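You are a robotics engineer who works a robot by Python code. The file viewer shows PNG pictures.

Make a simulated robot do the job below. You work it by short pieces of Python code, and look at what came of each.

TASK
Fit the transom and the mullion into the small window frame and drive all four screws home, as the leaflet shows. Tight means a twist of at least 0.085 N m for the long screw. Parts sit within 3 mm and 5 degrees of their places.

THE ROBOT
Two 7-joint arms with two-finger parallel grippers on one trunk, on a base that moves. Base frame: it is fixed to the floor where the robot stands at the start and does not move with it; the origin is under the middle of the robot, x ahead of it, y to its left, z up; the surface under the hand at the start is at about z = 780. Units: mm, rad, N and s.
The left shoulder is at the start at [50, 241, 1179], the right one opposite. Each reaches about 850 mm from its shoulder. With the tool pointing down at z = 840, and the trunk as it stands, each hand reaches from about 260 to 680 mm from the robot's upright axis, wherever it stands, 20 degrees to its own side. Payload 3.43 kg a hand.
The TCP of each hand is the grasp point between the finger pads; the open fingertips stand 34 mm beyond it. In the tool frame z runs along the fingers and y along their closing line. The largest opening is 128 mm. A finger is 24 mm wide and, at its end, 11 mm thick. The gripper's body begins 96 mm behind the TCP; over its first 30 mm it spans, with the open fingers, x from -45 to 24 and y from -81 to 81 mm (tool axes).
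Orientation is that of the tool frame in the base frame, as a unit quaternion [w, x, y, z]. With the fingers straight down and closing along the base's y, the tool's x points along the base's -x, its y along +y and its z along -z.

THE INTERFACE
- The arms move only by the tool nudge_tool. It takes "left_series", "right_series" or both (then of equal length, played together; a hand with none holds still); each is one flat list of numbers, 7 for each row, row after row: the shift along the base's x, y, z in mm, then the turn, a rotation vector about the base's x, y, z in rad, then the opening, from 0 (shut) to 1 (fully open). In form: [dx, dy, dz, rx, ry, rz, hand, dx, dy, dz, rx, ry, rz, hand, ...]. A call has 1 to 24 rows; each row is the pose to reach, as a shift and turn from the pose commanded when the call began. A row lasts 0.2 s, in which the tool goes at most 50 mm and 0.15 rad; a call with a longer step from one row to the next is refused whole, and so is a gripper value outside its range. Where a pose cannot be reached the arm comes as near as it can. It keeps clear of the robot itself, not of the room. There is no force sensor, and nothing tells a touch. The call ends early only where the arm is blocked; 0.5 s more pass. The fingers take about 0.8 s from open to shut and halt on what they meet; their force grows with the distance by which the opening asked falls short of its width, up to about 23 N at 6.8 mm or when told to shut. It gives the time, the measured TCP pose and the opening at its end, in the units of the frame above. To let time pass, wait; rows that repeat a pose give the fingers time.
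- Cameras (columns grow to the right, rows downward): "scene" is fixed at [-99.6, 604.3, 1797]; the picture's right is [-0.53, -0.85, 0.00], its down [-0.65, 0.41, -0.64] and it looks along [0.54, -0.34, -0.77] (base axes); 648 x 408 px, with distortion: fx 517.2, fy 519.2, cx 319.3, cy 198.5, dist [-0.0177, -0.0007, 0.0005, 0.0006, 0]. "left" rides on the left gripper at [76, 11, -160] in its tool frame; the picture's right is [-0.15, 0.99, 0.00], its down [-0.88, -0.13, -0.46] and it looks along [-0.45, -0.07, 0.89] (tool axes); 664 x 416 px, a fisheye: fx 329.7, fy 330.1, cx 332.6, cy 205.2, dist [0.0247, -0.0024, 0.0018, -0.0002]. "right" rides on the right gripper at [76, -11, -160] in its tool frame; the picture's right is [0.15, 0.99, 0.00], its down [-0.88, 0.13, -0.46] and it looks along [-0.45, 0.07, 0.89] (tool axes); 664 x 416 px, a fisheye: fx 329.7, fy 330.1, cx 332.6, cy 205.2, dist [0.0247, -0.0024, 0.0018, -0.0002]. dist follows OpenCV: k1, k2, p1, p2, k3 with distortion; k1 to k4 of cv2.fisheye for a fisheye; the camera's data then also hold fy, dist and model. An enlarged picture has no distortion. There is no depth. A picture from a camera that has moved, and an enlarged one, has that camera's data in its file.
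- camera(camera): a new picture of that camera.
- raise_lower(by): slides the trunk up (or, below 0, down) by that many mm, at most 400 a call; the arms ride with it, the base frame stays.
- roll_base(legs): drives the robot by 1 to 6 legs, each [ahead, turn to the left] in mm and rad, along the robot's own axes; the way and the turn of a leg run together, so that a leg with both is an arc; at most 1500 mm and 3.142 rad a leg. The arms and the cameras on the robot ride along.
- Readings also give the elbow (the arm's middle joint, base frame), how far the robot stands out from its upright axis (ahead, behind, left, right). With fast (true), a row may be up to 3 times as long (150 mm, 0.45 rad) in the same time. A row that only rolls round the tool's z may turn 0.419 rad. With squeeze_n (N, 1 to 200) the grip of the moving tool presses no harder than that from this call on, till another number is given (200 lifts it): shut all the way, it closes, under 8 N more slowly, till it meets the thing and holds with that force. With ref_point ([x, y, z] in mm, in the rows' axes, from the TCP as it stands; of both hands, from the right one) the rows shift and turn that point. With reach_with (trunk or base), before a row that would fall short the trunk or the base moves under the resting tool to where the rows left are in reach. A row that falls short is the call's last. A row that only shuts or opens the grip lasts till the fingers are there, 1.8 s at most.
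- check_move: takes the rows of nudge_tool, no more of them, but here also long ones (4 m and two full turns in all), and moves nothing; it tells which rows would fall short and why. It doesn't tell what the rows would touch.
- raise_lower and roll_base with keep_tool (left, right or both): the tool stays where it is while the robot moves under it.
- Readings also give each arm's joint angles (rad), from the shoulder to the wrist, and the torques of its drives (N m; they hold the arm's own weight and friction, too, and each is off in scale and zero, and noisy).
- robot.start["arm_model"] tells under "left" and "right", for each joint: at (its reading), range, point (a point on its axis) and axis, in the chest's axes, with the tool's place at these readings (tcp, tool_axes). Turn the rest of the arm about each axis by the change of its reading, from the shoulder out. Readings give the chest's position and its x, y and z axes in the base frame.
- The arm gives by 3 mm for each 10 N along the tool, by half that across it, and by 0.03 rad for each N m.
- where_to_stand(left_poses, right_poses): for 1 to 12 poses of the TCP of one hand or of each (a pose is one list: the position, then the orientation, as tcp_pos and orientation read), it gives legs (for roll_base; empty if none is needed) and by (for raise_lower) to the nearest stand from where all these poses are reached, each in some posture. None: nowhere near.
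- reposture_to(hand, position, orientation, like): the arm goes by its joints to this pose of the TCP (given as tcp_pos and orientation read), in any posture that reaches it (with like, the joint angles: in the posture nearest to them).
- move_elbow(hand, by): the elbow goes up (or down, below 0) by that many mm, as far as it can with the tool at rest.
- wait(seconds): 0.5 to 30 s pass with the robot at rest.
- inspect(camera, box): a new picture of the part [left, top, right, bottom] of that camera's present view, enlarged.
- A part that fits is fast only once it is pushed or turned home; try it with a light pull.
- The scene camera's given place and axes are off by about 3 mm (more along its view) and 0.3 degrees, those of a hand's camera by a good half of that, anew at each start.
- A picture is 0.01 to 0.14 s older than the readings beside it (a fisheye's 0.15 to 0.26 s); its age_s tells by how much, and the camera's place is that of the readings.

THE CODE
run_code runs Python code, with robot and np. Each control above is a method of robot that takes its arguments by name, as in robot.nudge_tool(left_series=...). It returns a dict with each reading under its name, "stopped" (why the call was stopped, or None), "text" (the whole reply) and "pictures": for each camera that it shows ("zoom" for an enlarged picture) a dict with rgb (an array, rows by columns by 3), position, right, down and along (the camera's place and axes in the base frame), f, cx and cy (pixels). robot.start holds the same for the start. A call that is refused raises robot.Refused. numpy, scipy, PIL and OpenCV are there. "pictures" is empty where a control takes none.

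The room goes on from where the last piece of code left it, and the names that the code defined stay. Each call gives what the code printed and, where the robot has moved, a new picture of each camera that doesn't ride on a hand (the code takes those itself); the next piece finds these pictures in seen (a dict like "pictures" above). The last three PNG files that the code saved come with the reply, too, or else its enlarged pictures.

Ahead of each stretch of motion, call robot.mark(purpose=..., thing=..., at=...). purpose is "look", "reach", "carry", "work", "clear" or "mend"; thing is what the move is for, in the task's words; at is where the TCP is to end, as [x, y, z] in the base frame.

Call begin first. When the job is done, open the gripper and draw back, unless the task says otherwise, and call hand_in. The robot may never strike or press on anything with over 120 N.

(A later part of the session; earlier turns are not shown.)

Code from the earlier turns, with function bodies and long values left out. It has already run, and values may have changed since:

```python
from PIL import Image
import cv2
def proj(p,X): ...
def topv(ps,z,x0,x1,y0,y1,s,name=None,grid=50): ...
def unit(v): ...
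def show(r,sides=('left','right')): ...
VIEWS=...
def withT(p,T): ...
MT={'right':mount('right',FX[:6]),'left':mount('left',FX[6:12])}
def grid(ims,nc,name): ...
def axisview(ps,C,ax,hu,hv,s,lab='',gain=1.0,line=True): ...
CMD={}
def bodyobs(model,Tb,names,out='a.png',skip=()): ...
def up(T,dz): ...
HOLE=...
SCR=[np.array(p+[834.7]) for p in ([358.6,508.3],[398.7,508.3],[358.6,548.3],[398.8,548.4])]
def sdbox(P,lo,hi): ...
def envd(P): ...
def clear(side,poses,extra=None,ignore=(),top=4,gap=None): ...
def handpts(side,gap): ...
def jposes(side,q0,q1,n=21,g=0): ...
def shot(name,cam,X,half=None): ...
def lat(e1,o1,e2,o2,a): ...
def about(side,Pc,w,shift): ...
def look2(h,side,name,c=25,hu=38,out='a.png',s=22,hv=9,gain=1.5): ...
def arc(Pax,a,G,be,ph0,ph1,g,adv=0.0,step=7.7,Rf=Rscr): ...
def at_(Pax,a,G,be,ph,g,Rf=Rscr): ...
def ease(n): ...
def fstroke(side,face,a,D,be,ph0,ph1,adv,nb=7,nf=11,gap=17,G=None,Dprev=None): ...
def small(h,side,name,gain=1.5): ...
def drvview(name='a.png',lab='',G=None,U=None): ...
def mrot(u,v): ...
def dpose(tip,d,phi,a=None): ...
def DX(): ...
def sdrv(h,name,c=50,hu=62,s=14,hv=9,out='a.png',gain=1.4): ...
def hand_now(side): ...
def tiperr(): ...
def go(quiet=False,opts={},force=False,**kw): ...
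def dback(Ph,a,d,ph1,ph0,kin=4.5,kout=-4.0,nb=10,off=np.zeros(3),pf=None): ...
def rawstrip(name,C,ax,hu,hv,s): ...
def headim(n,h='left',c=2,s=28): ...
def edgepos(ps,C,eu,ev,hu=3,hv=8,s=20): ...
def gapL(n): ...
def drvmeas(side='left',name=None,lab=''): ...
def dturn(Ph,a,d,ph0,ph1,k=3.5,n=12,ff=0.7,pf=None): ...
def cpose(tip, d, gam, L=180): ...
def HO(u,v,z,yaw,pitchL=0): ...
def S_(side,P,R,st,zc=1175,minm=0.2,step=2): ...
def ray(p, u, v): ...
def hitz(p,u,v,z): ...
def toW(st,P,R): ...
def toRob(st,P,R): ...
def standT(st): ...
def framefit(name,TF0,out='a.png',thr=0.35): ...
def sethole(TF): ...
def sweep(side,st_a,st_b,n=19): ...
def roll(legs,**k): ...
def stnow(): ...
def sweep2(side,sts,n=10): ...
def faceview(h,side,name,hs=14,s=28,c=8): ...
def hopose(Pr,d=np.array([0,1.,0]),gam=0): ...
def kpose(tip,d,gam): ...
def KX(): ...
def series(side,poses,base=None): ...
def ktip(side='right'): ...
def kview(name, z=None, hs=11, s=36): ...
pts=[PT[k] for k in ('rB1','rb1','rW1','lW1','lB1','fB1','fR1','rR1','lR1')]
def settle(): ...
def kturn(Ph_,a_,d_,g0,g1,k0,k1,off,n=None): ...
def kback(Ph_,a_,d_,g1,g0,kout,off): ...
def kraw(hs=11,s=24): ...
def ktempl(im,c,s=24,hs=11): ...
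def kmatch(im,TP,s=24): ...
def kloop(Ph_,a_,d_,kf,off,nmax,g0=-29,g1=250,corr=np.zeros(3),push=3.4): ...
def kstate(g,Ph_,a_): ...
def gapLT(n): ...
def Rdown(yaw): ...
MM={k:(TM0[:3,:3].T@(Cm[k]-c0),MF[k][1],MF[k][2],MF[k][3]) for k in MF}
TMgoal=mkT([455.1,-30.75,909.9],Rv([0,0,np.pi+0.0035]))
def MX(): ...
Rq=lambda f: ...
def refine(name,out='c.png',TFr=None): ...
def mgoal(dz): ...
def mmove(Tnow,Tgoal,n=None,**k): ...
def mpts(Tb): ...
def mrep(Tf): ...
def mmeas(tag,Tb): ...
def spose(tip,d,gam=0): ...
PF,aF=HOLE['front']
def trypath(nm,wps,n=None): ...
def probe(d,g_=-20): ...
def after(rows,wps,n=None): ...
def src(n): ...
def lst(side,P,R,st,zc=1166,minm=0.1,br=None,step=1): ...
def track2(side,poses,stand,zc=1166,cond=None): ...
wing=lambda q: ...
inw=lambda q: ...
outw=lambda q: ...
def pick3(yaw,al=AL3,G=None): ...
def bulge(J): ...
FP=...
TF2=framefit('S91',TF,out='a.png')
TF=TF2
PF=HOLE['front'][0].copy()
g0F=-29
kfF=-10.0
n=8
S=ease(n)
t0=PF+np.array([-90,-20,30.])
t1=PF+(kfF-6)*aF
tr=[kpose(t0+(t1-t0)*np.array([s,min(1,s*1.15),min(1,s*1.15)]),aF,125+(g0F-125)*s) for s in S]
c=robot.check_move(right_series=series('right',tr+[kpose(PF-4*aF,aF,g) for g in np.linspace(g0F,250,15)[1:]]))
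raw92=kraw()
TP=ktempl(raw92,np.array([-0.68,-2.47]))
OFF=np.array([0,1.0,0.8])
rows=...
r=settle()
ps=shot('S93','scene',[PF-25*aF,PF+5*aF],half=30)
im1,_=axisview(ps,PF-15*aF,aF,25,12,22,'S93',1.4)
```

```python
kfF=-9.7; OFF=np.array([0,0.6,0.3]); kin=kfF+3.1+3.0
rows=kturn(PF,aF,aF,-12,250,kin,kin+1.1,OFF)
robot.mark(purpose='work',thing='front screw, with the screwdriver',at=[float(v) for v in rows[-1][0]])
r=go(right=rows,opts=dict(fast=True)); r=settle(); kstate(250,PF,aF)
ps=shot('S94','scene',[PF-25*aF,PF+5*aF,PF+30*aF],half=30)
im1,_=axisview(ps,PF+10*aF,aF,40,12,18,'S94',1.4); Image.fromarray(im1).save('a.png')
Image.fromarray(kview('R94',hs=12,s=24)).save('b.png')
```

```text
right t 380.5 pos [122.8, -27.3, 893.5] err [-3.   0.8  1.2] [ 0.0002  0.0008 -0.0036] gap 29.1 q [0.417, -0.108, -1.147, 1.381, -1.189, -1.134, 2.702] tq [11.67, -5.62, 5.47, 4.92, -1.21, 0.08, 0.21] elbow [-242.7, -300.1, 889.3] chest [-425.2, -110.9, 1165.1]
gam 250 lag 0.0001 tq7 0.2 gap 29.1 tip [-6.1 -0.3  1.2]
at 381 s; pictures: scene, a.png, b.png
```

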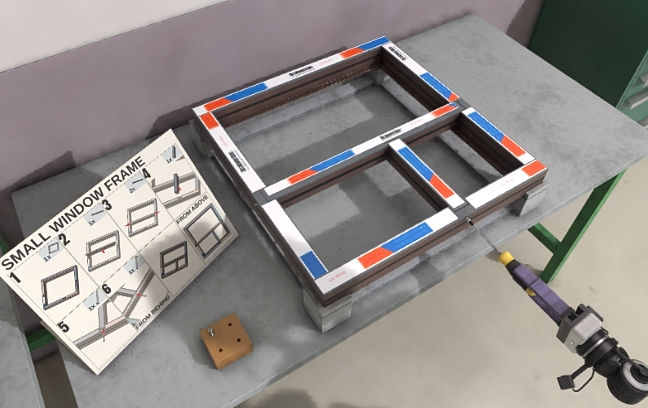

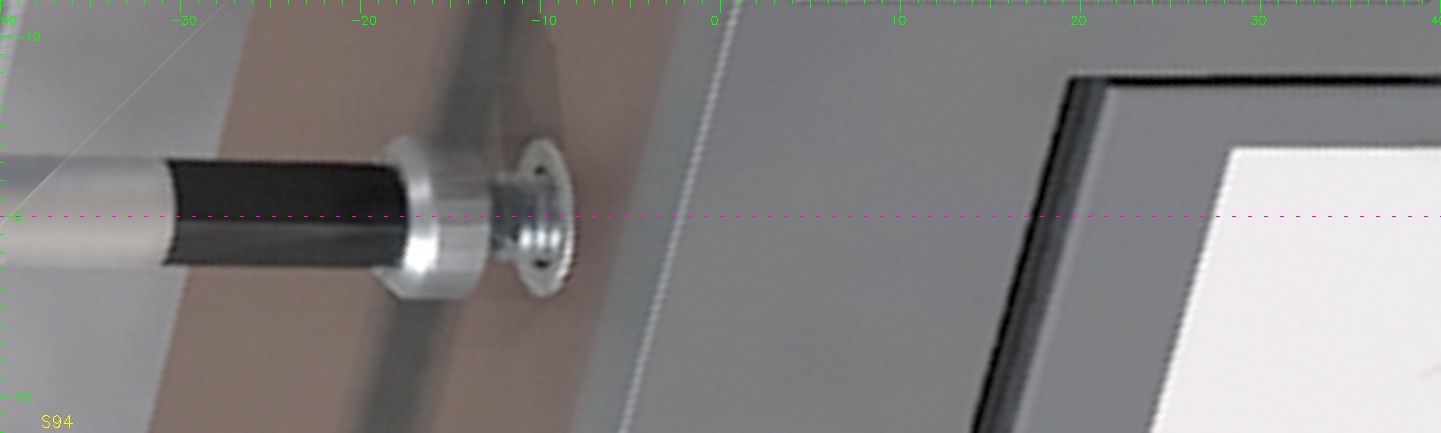

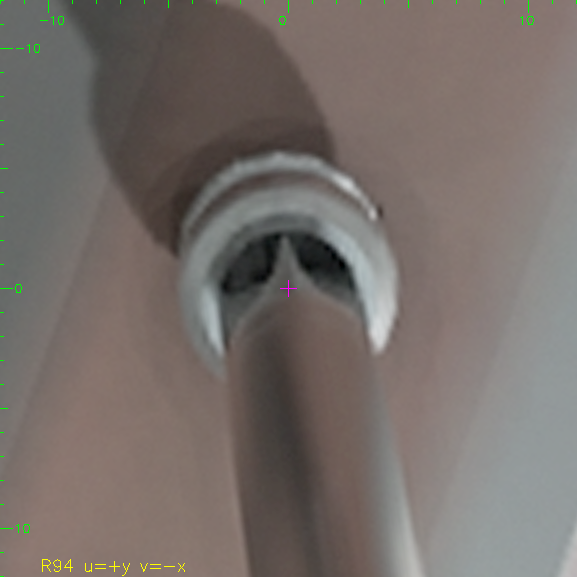

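```python
kfF=-8.6
rows=kback(PF,aF,aF,250,-29,kfF-1.5,OFF)
robot.mark(purpose='work',thing='front screw, with the screwdriver',at=[float(v) for v in rows[-1][0]])
r=go(right=rows,opts=dict(fast=True)); print('tip',np.round(ktip()-PF,2))
raw=kraw(); c,mx=kmatch(raw,TP); print(c,mx)
ps=shot('S95','scene',[PF-25*aF,PF+5*aF],half=30)
im1,_=axisview(ps,PF-15*aF,aF,25,12,22,'S95',1.4); Image.fromarray(im1).save('a.png')
Image.fromarray(kview('R95',hs=12,s=34)).save('b.png')
```

```text
right t 384.3 pos [119.3, -29.1, 895.9] err [ 0.8  0.  -0.5] [ 0.0001  0.0004 -0.0004] gap 29.1 q [1.066, -0.082, -1.943, 1.398, -0.456, -1.648, -1.709] tq [12.11, -3.55, 6.75, 1.81, -1.27, -0.58, 0.2] elbow [-107.5, -310.0, 1010.3] chest [-423.6, -110.6, 1164.4]
tip [-8.55 -0.21 -0.08]
[-0.305  0.155] 0.906312882900238
at 384 s; pictures: scene, a.png, b.png
```

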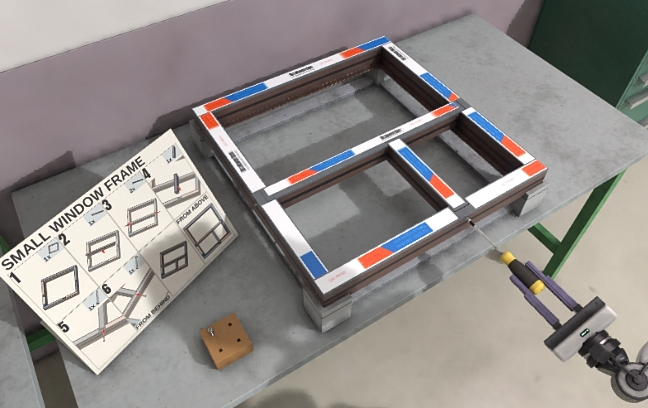

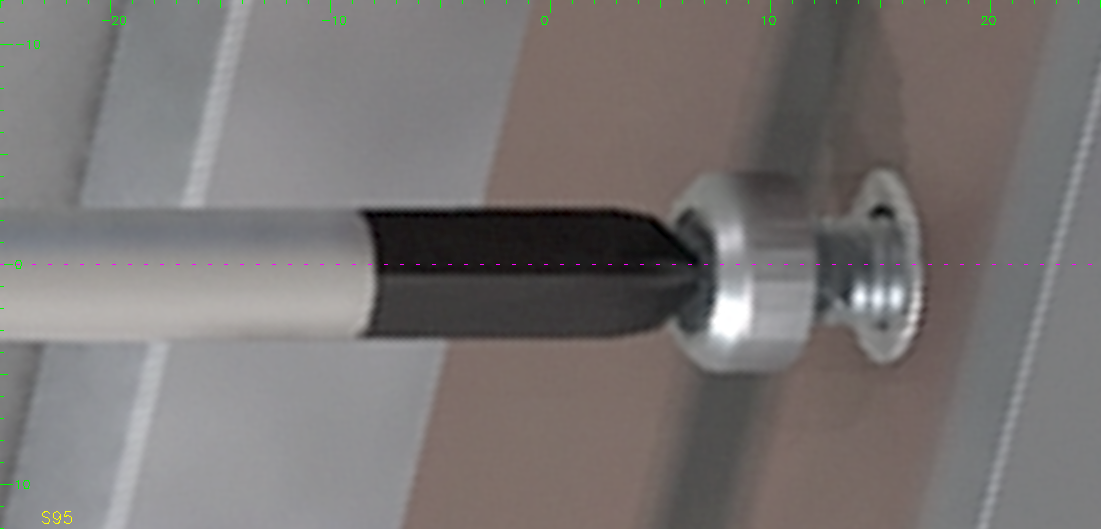

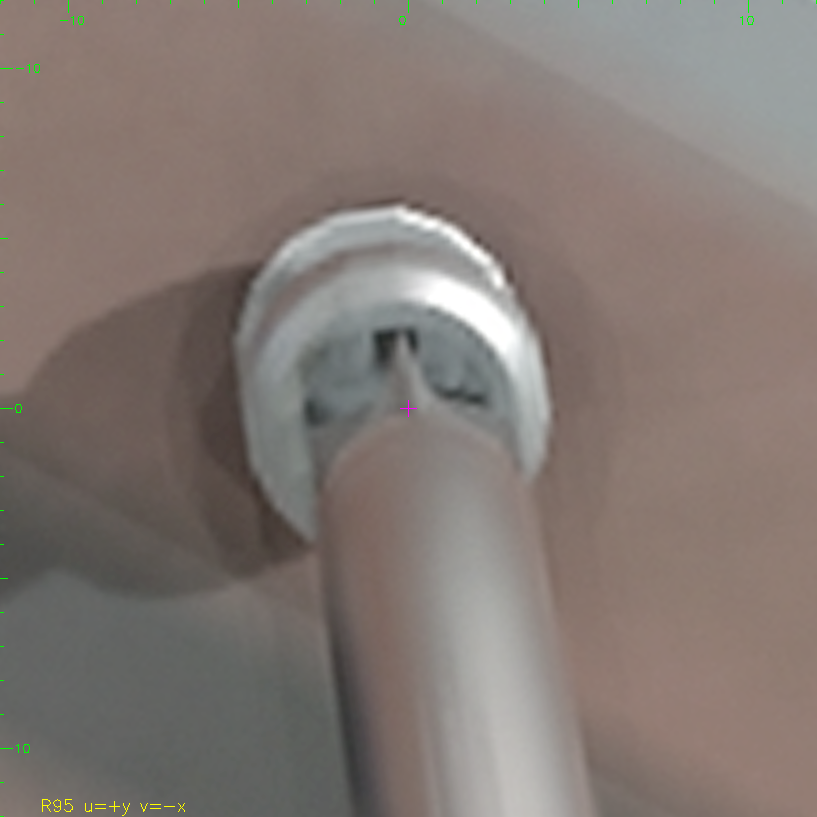

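```python
TP=ktempl(raw,np.array([-0.305,0.155])); CREF=np.array([-0.1,0.1])
kfe,corr=kloop(PF,aF,aF,-9.15,OFF,4,push=3.5)
ps=shot('S96','scene',[PF-25*aF,PF+5*aF,PF+30*aF],half=30)
im1,_=axisview(ps,PF+10*aF,aF,40,12,18,'S96',1.4); Image.fromarray(im1).save('b.png')
```

```text
stroke 0 tip [-4.4 -0.3  1.9] k -4.38 expected -4.93 lag 0.0018 tq7 0.16 gap 29.1 q [0.4, -0.117, -1.122, 1.372, -1.218, -1.112, 2.7]
   back: head at [ 0.07 -0.93] 0.97 corr [-0.01  0.35  0.98] k -8.9
stroke 1 tip [-3.8  0.4  1.9] k -3.78 expected -3.8 lag 0.0049 tq7 0.14 gap 29.1 q [0.4, -0.119, -1.117, 1.372, -1.216, -1.105, 2.695]
   back: head at [-0.05 -0.18] 0.97 corr [-0.    0.1   0.27] k -6.7
stroke 2 tip [-3.1  0.4  0.7] k -3.1 expected -2.68 lag 0.0049 tq7 0.2 gap 29.1 q [0.394, -0.12, -1.105, 1.377, -1.216, -1.096, 2.681]
   back: head at [-0.14 -0.76] 0.95 corr [-0.01  0.45  0.73] k -7.5
stroke 3 tip [-1.8  0.7  1. ] k -1.79 expected -1.55 lag 0.0057 tq7 0.11 gap 29.1 q [0.391, -0.131, -1.096, 1.363, -1.232, -1.089, 2.69]
   back: head at [-0.47  0.16] 0.97 corr [-0.    0.3  -0.23] k -4.8
at 411 s; pictures: scene, a.png, b.png
```

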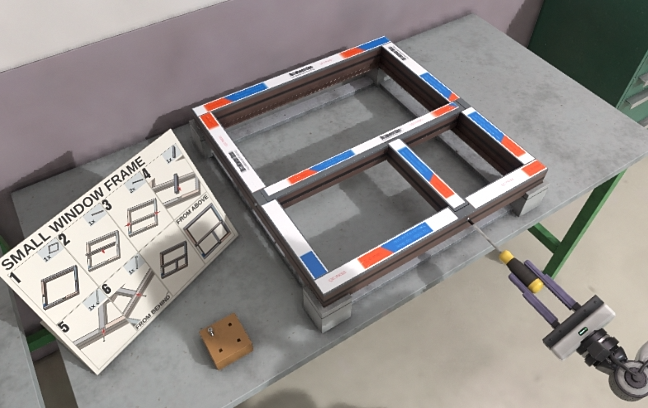

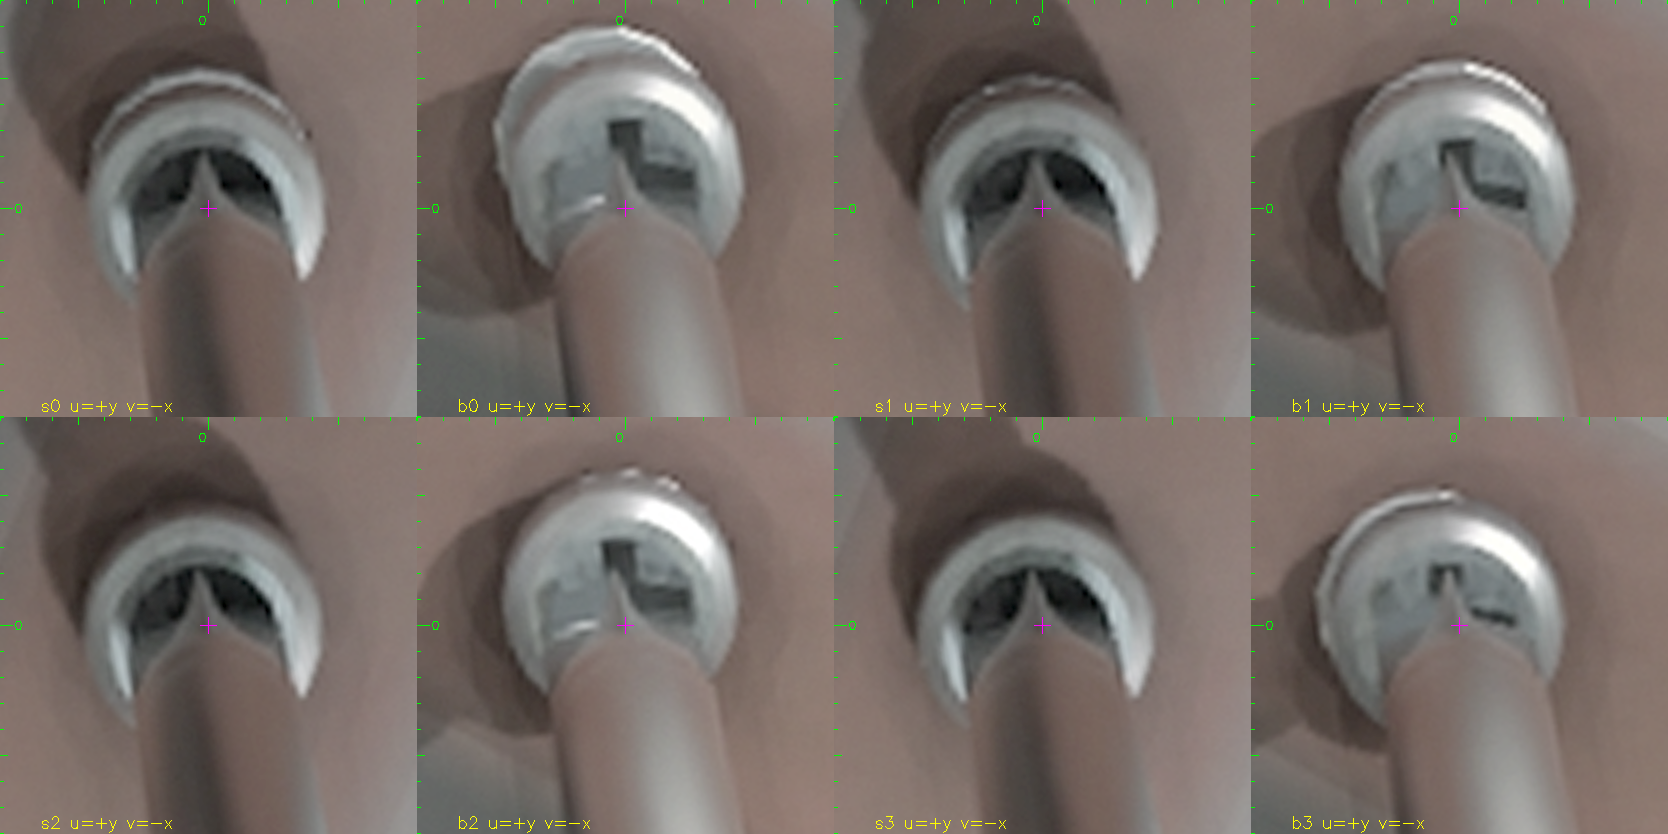

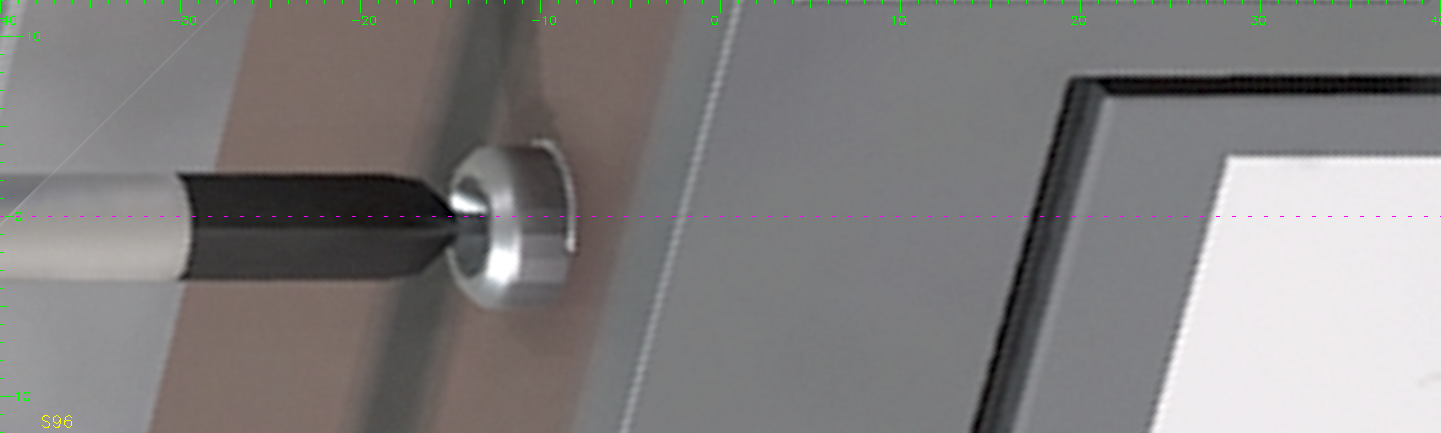

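```python
def gapview(n):
    ps=shot(n,'scene',[PF-5*aF,PF+30*aF],half=30); im,_=axisview(ps,PF+10*aF,aF,30,12,24,n,1.4); return im
kfe=-4.5; OFF=np.array([0,0.8,0.4]); kin=kfe+3.1+3.5
rows=[kpose(PF+(kfe+2.3)*aF+OFF+corr,aF,-29),kpose(PF+kin*aF+OFF+corr,aF,-25)]+kturn(PF,aF,aF,-25,250,kin,kin,OFF)
robot.mark(purpose='work',thing='front screw, with the screwdriver',at=[float(v) for v in rows[-1][0]])
r=go(right=rows,opts=dict(fast=True)); kstate(250,PF,aF)
Image.fromarray(gapview('S97')).save('a.png'); Image.fromarray(kview('R97',hs=8,s=26)).save('b.png')
```

```text
right t 414.8 pos [127.6, -28.5, 894.3] err [-2.8 -0.6  1.9] [-0.0006  0.001   0.0035] gap 29.1 q [0.389, -0.124, -1.093, 1.374, -1.223, -1.08, 2.683] tq [10.75, -6.08, 4.17, 5.45, -1.13, -0.02, 0.18] elbow [-252.5, -296.7, 886.0] chest [-425.4, -111.2, 1164.5]
gam 250 lag 0.0017 tq7 0.18 gap 29.1 tip [-1.   0.6  1. ]
at 415 s; pictures: scene, a.png, b.png
```

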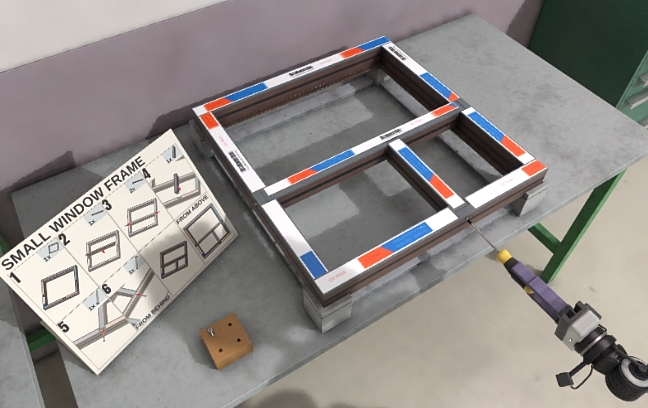

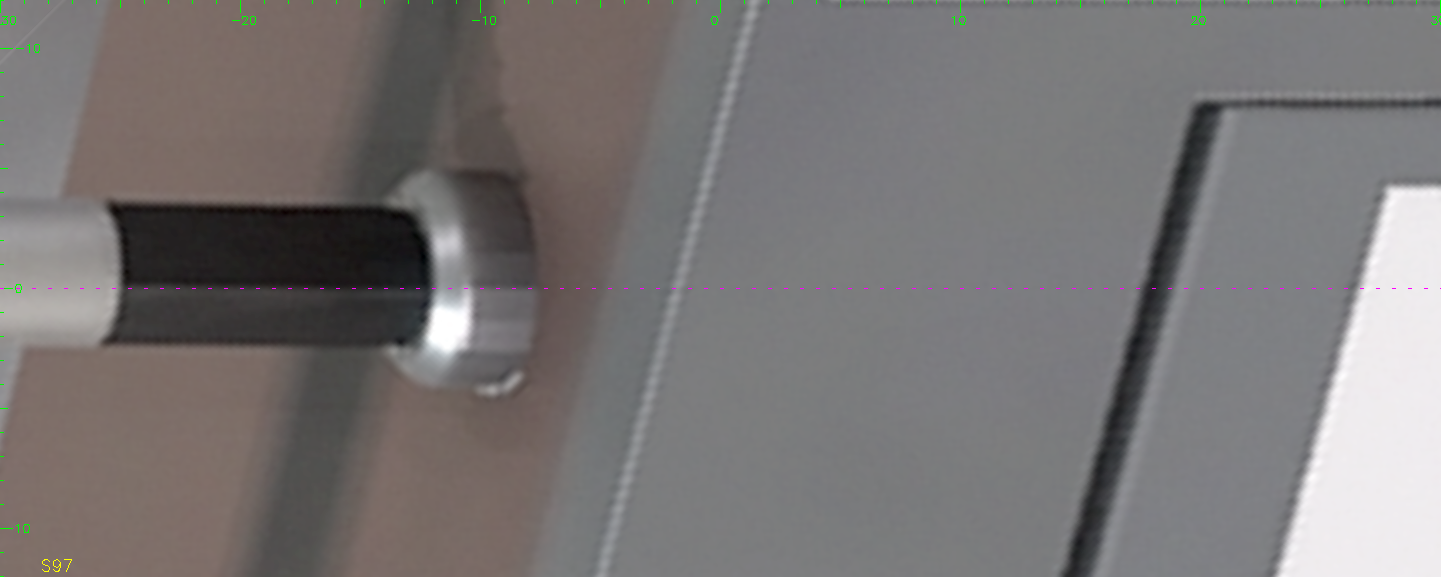

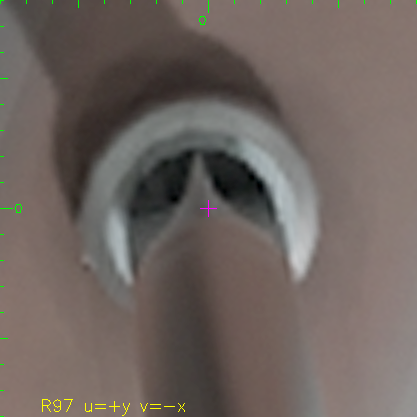

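```python
Tr=np.array([-5.7,0.35,180.6]); kfe=-4.2; OFF=np.array([0,0.7,0.2])
rows=kback(PF,aF,aF,250,-29,kfe-1.2,OFF)
robot.mark(purpose='work',thing='front screw, with the screwdriver',at=[float(v) for v in rows[-1][0]])
r=go(right=rows,opts=dict(fast=True),quiet=True); c,mx=kmatch(kraw(),TP); e=c-CREF; R=CMD['right'][1]; corr=R[:,1]*e[0]-R[:,0]*e[1]; print(c,mx,corr); imb=kview('b',hs=8,s=26)
if mx>0.7 and np.linalg.norm(e)<2:
    kin=kfe+3.1+3.5
    rows=[kpose(PF+(kfe+2.3)*aF+OFF+corr,aF,-29),kpose(PF+kin*aF+OFF+corr,aF,-25)]+kturn(PF,aF,aF,-25,250,kin,kin,OFF)
    r=go(right=rows,opts=dict(fast=True)); kstate(250,PF,aF)
Image.fromarray(gapview('S98')).save('a.png'); grid([imb,kview('R98',hs=8,s=26)],2,'b.png')
```

```text
[-1.0133 -1.5117] 0.8849307298660278 [-0.0247  1.5801  0.9667]
right t 421.4 pos [128.7, -27.8, 892.5] err [-2.   0.1  0.2] [-0.021   0.0024 -0.0029] gap 28.9 q [0.382, -0.134, -1.082, 1.367, -1.234, -1.077, 2.66] tq [10.61, -6.99, 4.27, 5.93, -0.94, 0.29, 0.62] elbow [-250.9, -294.8, 886.3] chest [-425.7, -109.8, 1167.2]
gam 250 lag 0.0217 tq7 0.62 gap 28.9 tip [-1.   0.5  0.9]
at 421 s; pictures: scene, a.png, b.png
```

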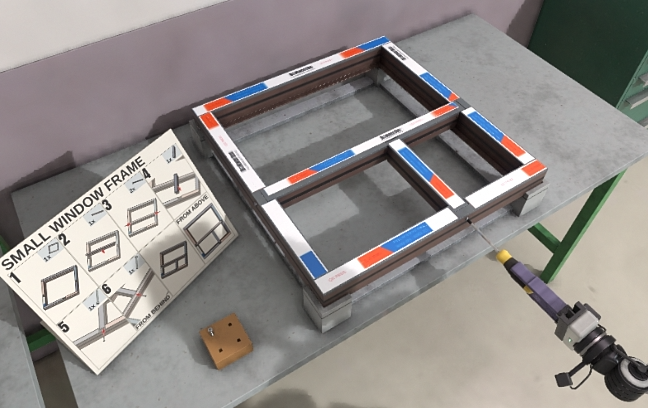

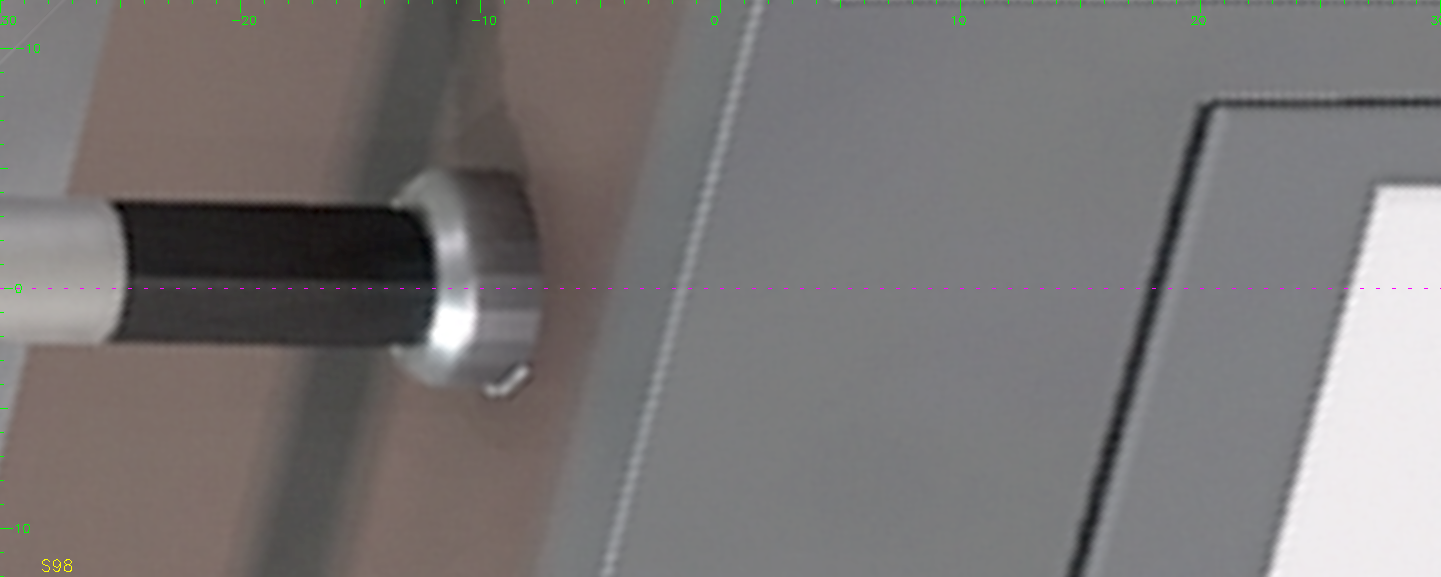

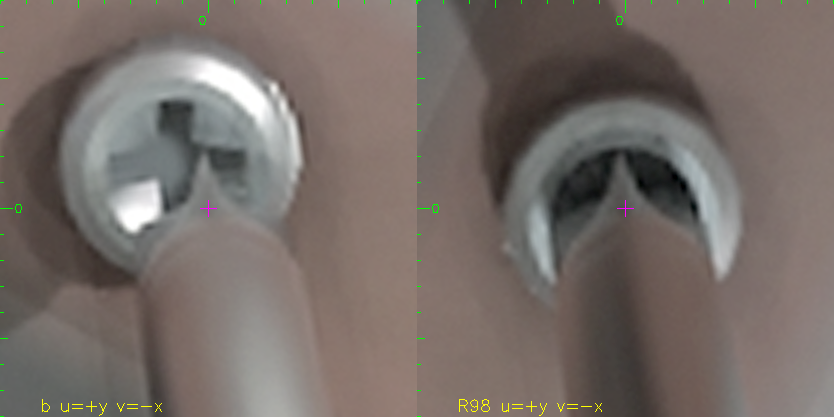

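```python
robot.mark(purpose='clear',thing='front screw',at=[float(v) for v in kpose(PF-12*aF,aF,243)[0]])
r=go(right=[kpose(PF+(kin-1.5)*aF+OFF,aF,247),kpose(PF+(kin-3)*aF+OFF,aF,243)]); kstate(243,PF,aF)
Image.fromarray(gapview('S99')).save('a.png')
```

```text
right t 422.2 pos [128.3, -27.7, 892.7] err [0.6 0.4 0.7] [-0.0039 -0.0025  0.0013] gap 28.8 q [0.387, -0.126, -1.091, 1.37, -1.23, -1.079, 2.564] tq [9.78, -6.7, 2.51, 5.85, -1.12, -0.29, 0.17] elbow [-251.1, -294.7, 885.3] chest [-424.4, -110.2, 1165.0]
gam 243 lag 0.0034 tq7 0.17 gap 28.8 tip [-0.2  0.7  1.3]
at 422 s; pictures: scene, a.png
```

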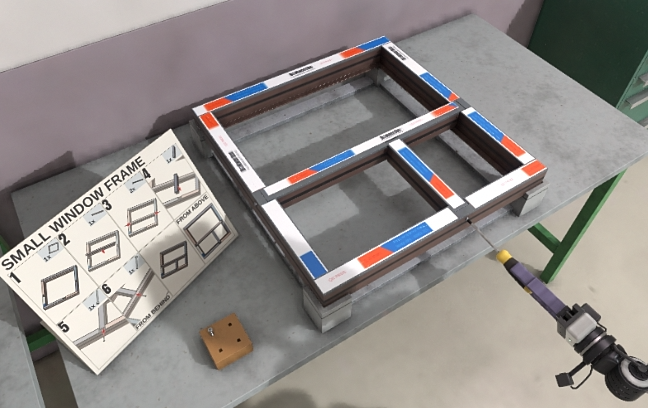

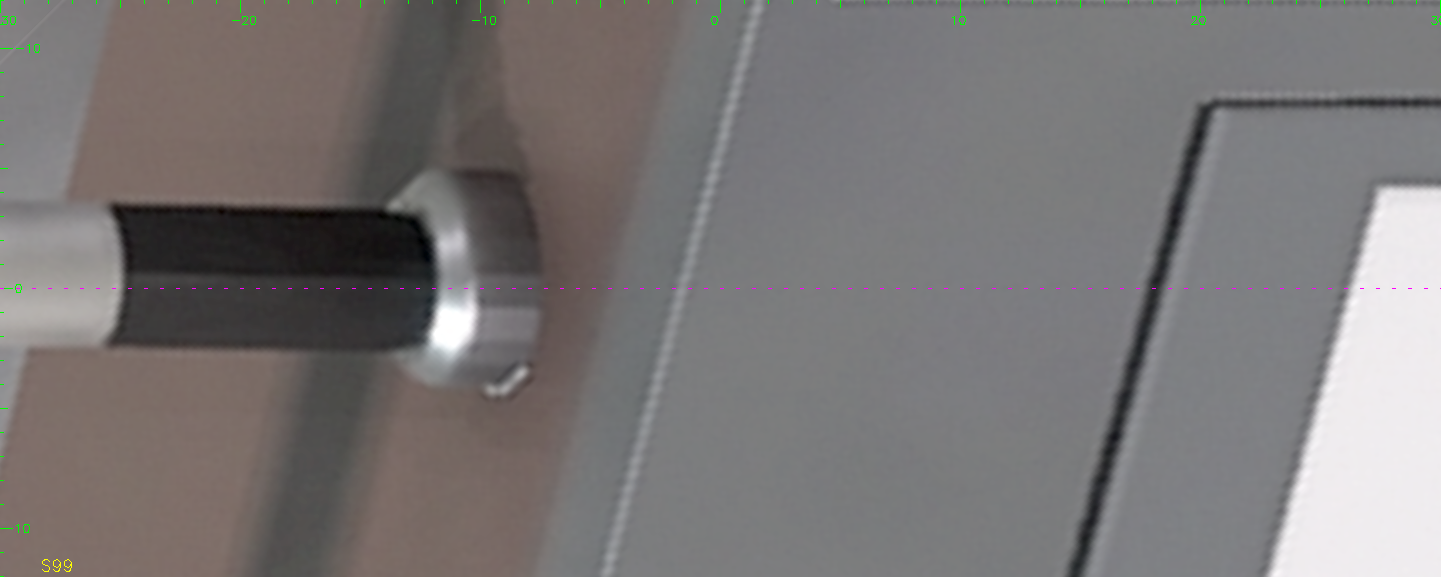

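```python
r=go(right=[kpose(PF+k*aF+OFF,aF,243) for k in (-3.5,-7,-10)]); kstate(243,PF,aF)
Image.fromarray(gapview('S100')).save('a.png')
shot('S101','scene',FP,half=40); TF=framefit('S101',TF,out='b.png'); sethole(TF)
```

```text
right t 423.2 pos [118.6, -29.1, 891.3] err [ 0.3 -1.  -0.7] [-0.0025  0.0029 -0.002 ] gap 28.8 q [0.365, -0.119, -1.098, 1.401, -1.236, -1.094, 2.548] tq [9.17, -6.55, 2.41, 6.15, -1.26, 0.0, 0.18] elbow [-258.6, -299.9, 882.7] chest [-424.3, -110.2, 1165.0]
gam 243 lag 0.0038 tq7 0.18 gap 28.8 tip [-10.   -0.9  -0.1]
dx,dy,yaw [0.8527 0.8677 0.0005] [('rR1', 0.11), ('lW2', 0.08), ('rb1', 0.24), ('lW1', 0.1), ('fW1', 0.03), ('fW2', 0.04), ('rR2', 0.17), ('lB1', 0.09), ('fW3', 0.02), ('lW4', 0.06), ('fW4', 0.01), ('fB1', 0.05), ('fR1', 0.12), ('fB2', 0.06), ('rW1', 0.26), ('fr2', 0.16), ('fR2', 0.11), ('fr1', 0.19), ('rW2', 0.18), ('lW3', 0.08), ('lR1', 0.05), ('rb2', 0.23)]
at 423 s; pictures: scene, a.png, b.png
```

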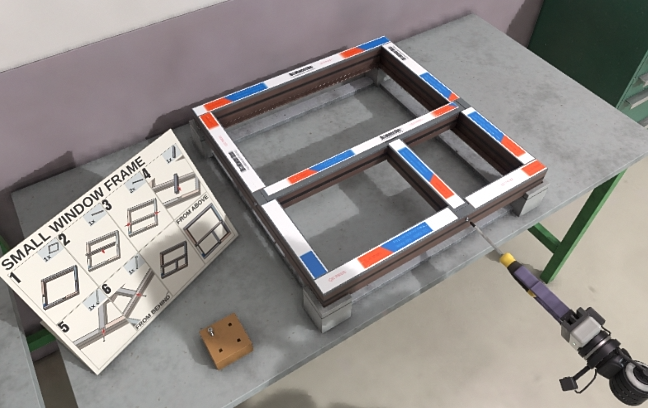

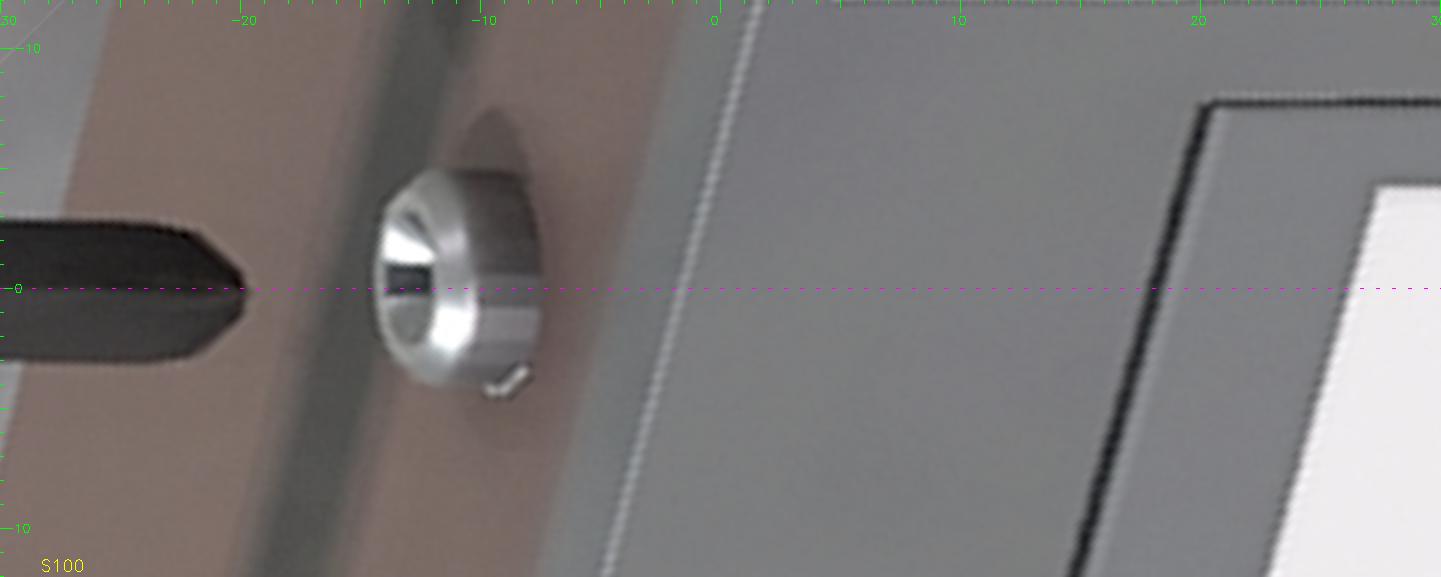

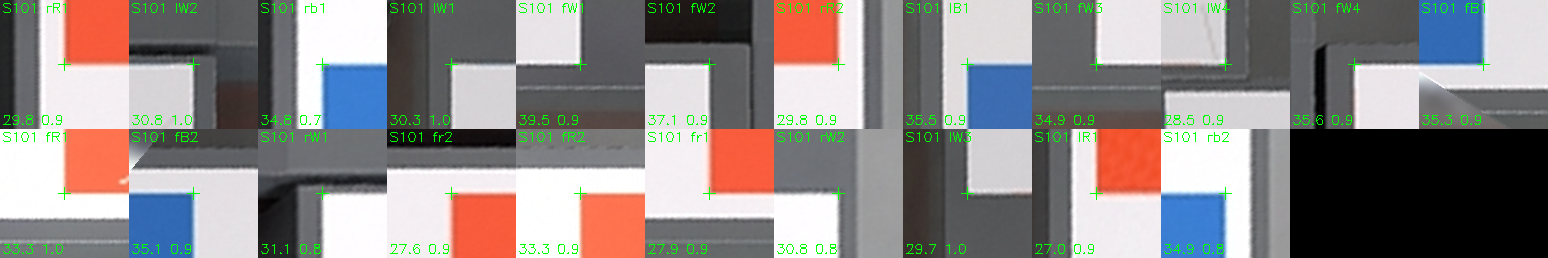

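```python
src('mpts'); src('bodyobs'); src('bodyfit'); print(np.round(TMgoal,3))
ps=shot('S102','scene',list(mpts(TMgoal))+[np.array([590,-31,910.]),SCR[3]],half=30)
Image.fromarray(topv(ps,909.9,540,630,-80,20,10,grid=10)).save('b.png')
O=bodyobs(MM,TMgoal,['S102'],'a.png')
for o in O: print(o[1],np.round(o[4]-o[3],2) if np.shape(o[3])==np.shape(o[4]) else o)
```

```text
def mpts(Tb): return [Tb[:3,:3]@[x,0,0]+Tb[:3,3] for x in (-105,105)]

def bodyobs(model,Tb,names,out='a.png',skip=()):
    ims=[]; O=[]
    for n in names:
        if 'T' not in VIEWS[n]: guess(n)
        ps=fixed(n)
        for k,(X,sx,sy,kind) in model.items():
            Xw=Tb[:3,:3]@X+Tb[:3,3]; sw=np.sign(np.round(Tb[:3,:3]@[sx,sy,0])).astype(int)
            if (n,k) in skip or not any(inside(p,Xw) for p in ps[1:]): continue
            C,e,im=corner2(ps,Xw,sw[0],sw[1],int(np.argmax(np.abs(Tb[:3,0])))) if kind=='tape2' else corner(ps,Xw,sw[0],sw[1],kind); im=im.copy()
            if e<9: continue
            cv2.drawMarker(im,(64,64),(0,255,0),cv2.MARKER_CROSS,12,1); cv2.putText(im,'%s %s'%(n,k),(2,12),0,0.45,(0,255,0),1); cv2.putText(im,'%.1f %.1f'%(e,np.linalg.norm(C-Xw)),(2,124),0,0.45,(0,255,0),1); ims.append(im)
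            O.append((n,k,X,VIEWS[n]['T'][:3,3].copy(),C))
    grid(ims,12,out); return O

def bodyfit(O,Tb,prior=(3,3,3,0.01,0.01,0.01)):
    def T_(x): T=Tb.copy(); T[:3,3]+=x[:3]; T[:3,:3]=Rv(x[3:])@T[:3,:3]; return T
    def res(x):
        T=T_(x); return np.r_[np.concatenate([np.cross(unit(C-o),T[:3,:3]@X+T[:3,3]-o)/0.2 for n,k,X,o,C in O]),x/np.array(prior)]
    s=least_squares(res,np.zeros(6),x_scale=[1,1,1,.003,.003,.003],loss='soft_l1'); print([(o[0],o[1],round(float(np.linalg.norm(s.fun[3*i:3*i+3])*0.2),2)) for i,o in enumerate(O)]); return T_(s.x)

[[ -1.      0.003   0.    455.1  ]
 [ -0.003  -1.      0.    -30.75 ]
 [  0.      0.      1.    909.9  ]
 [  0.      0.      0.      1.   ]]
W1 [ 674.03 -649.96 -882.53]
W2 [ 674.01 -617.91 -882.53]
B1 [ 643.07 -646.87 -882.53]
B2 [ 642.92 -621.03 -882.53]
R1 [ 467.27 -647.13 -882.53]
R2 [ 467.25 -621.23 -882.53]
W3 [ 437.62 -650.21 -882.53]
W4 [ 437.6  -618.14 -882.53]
at 423 s; pictures: b.png, a.png
```

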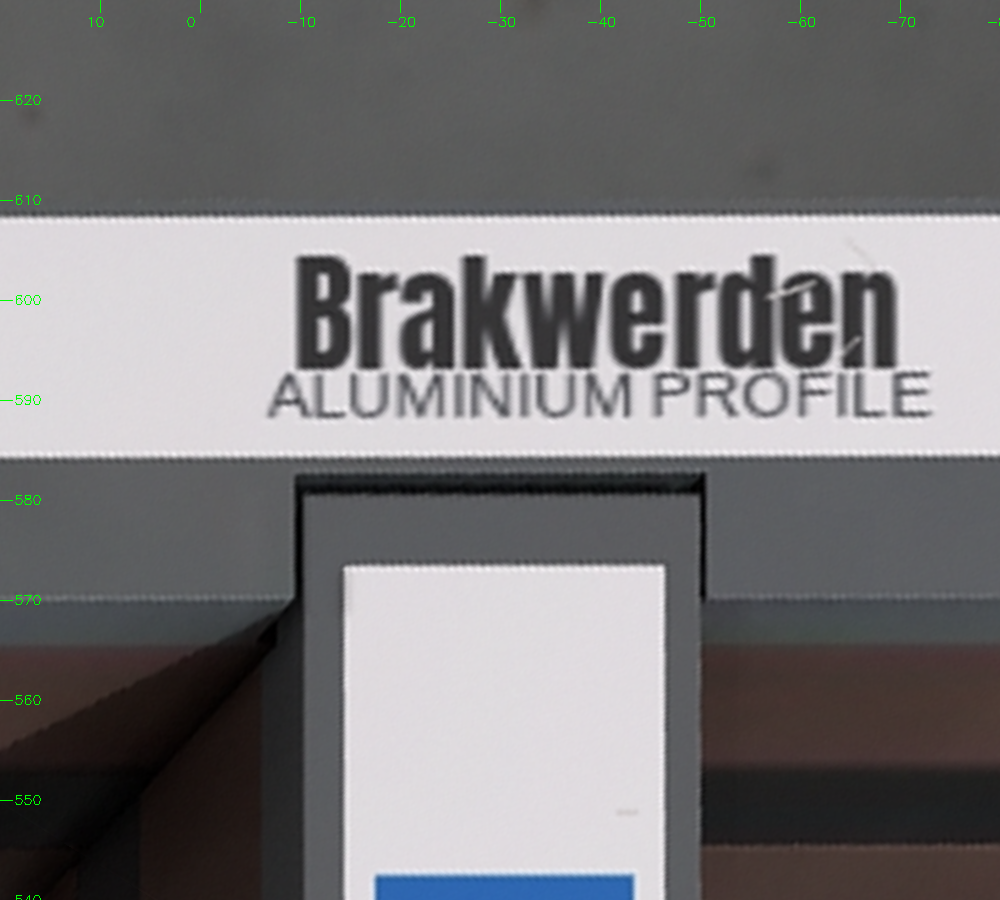

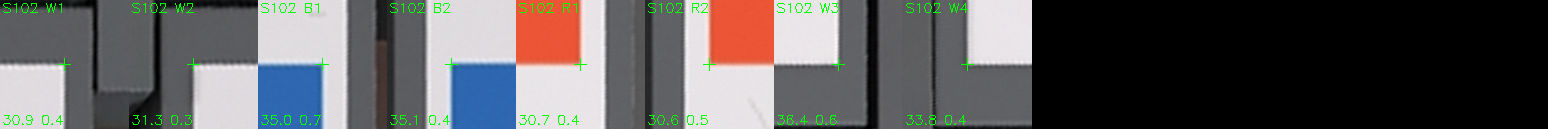

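```python
PB=np.array([610.1,-30.1,893.4]); aB=unit([-1,-0.001,0])
p=withT(VIEWS['L87']['p'],MT['left']); im=cv2.resize(p['rgb'],None,fx=3,fy=3,interpolation=cv2.INTER_CUBIC)
for sgn,G,col in ((-1,np.array([-9,0,28.]),(255,0,0)),(1,np.array([4.5,0,27.5]),(0,255,0))):
  for al in (55,68,85):
    a=np.array([sgn*np.sin(np.radians(al)),0,np.cos(np.radians(al))])
    for k in (0,10,20,30,40,52):
        for y in (-2.5,2.5):
            u,v=proj(p,G+k*a+[0,y,0]); cv2.circle(im,(int(3*u+1),int(3*v+1)),2 if k<52 else 3,col,-1)
Image.fromarray(im[300:1150,650:1350]).resize((1050,1275)).save('a.png')
```

```text
at 423 s; pictures: a.png
```

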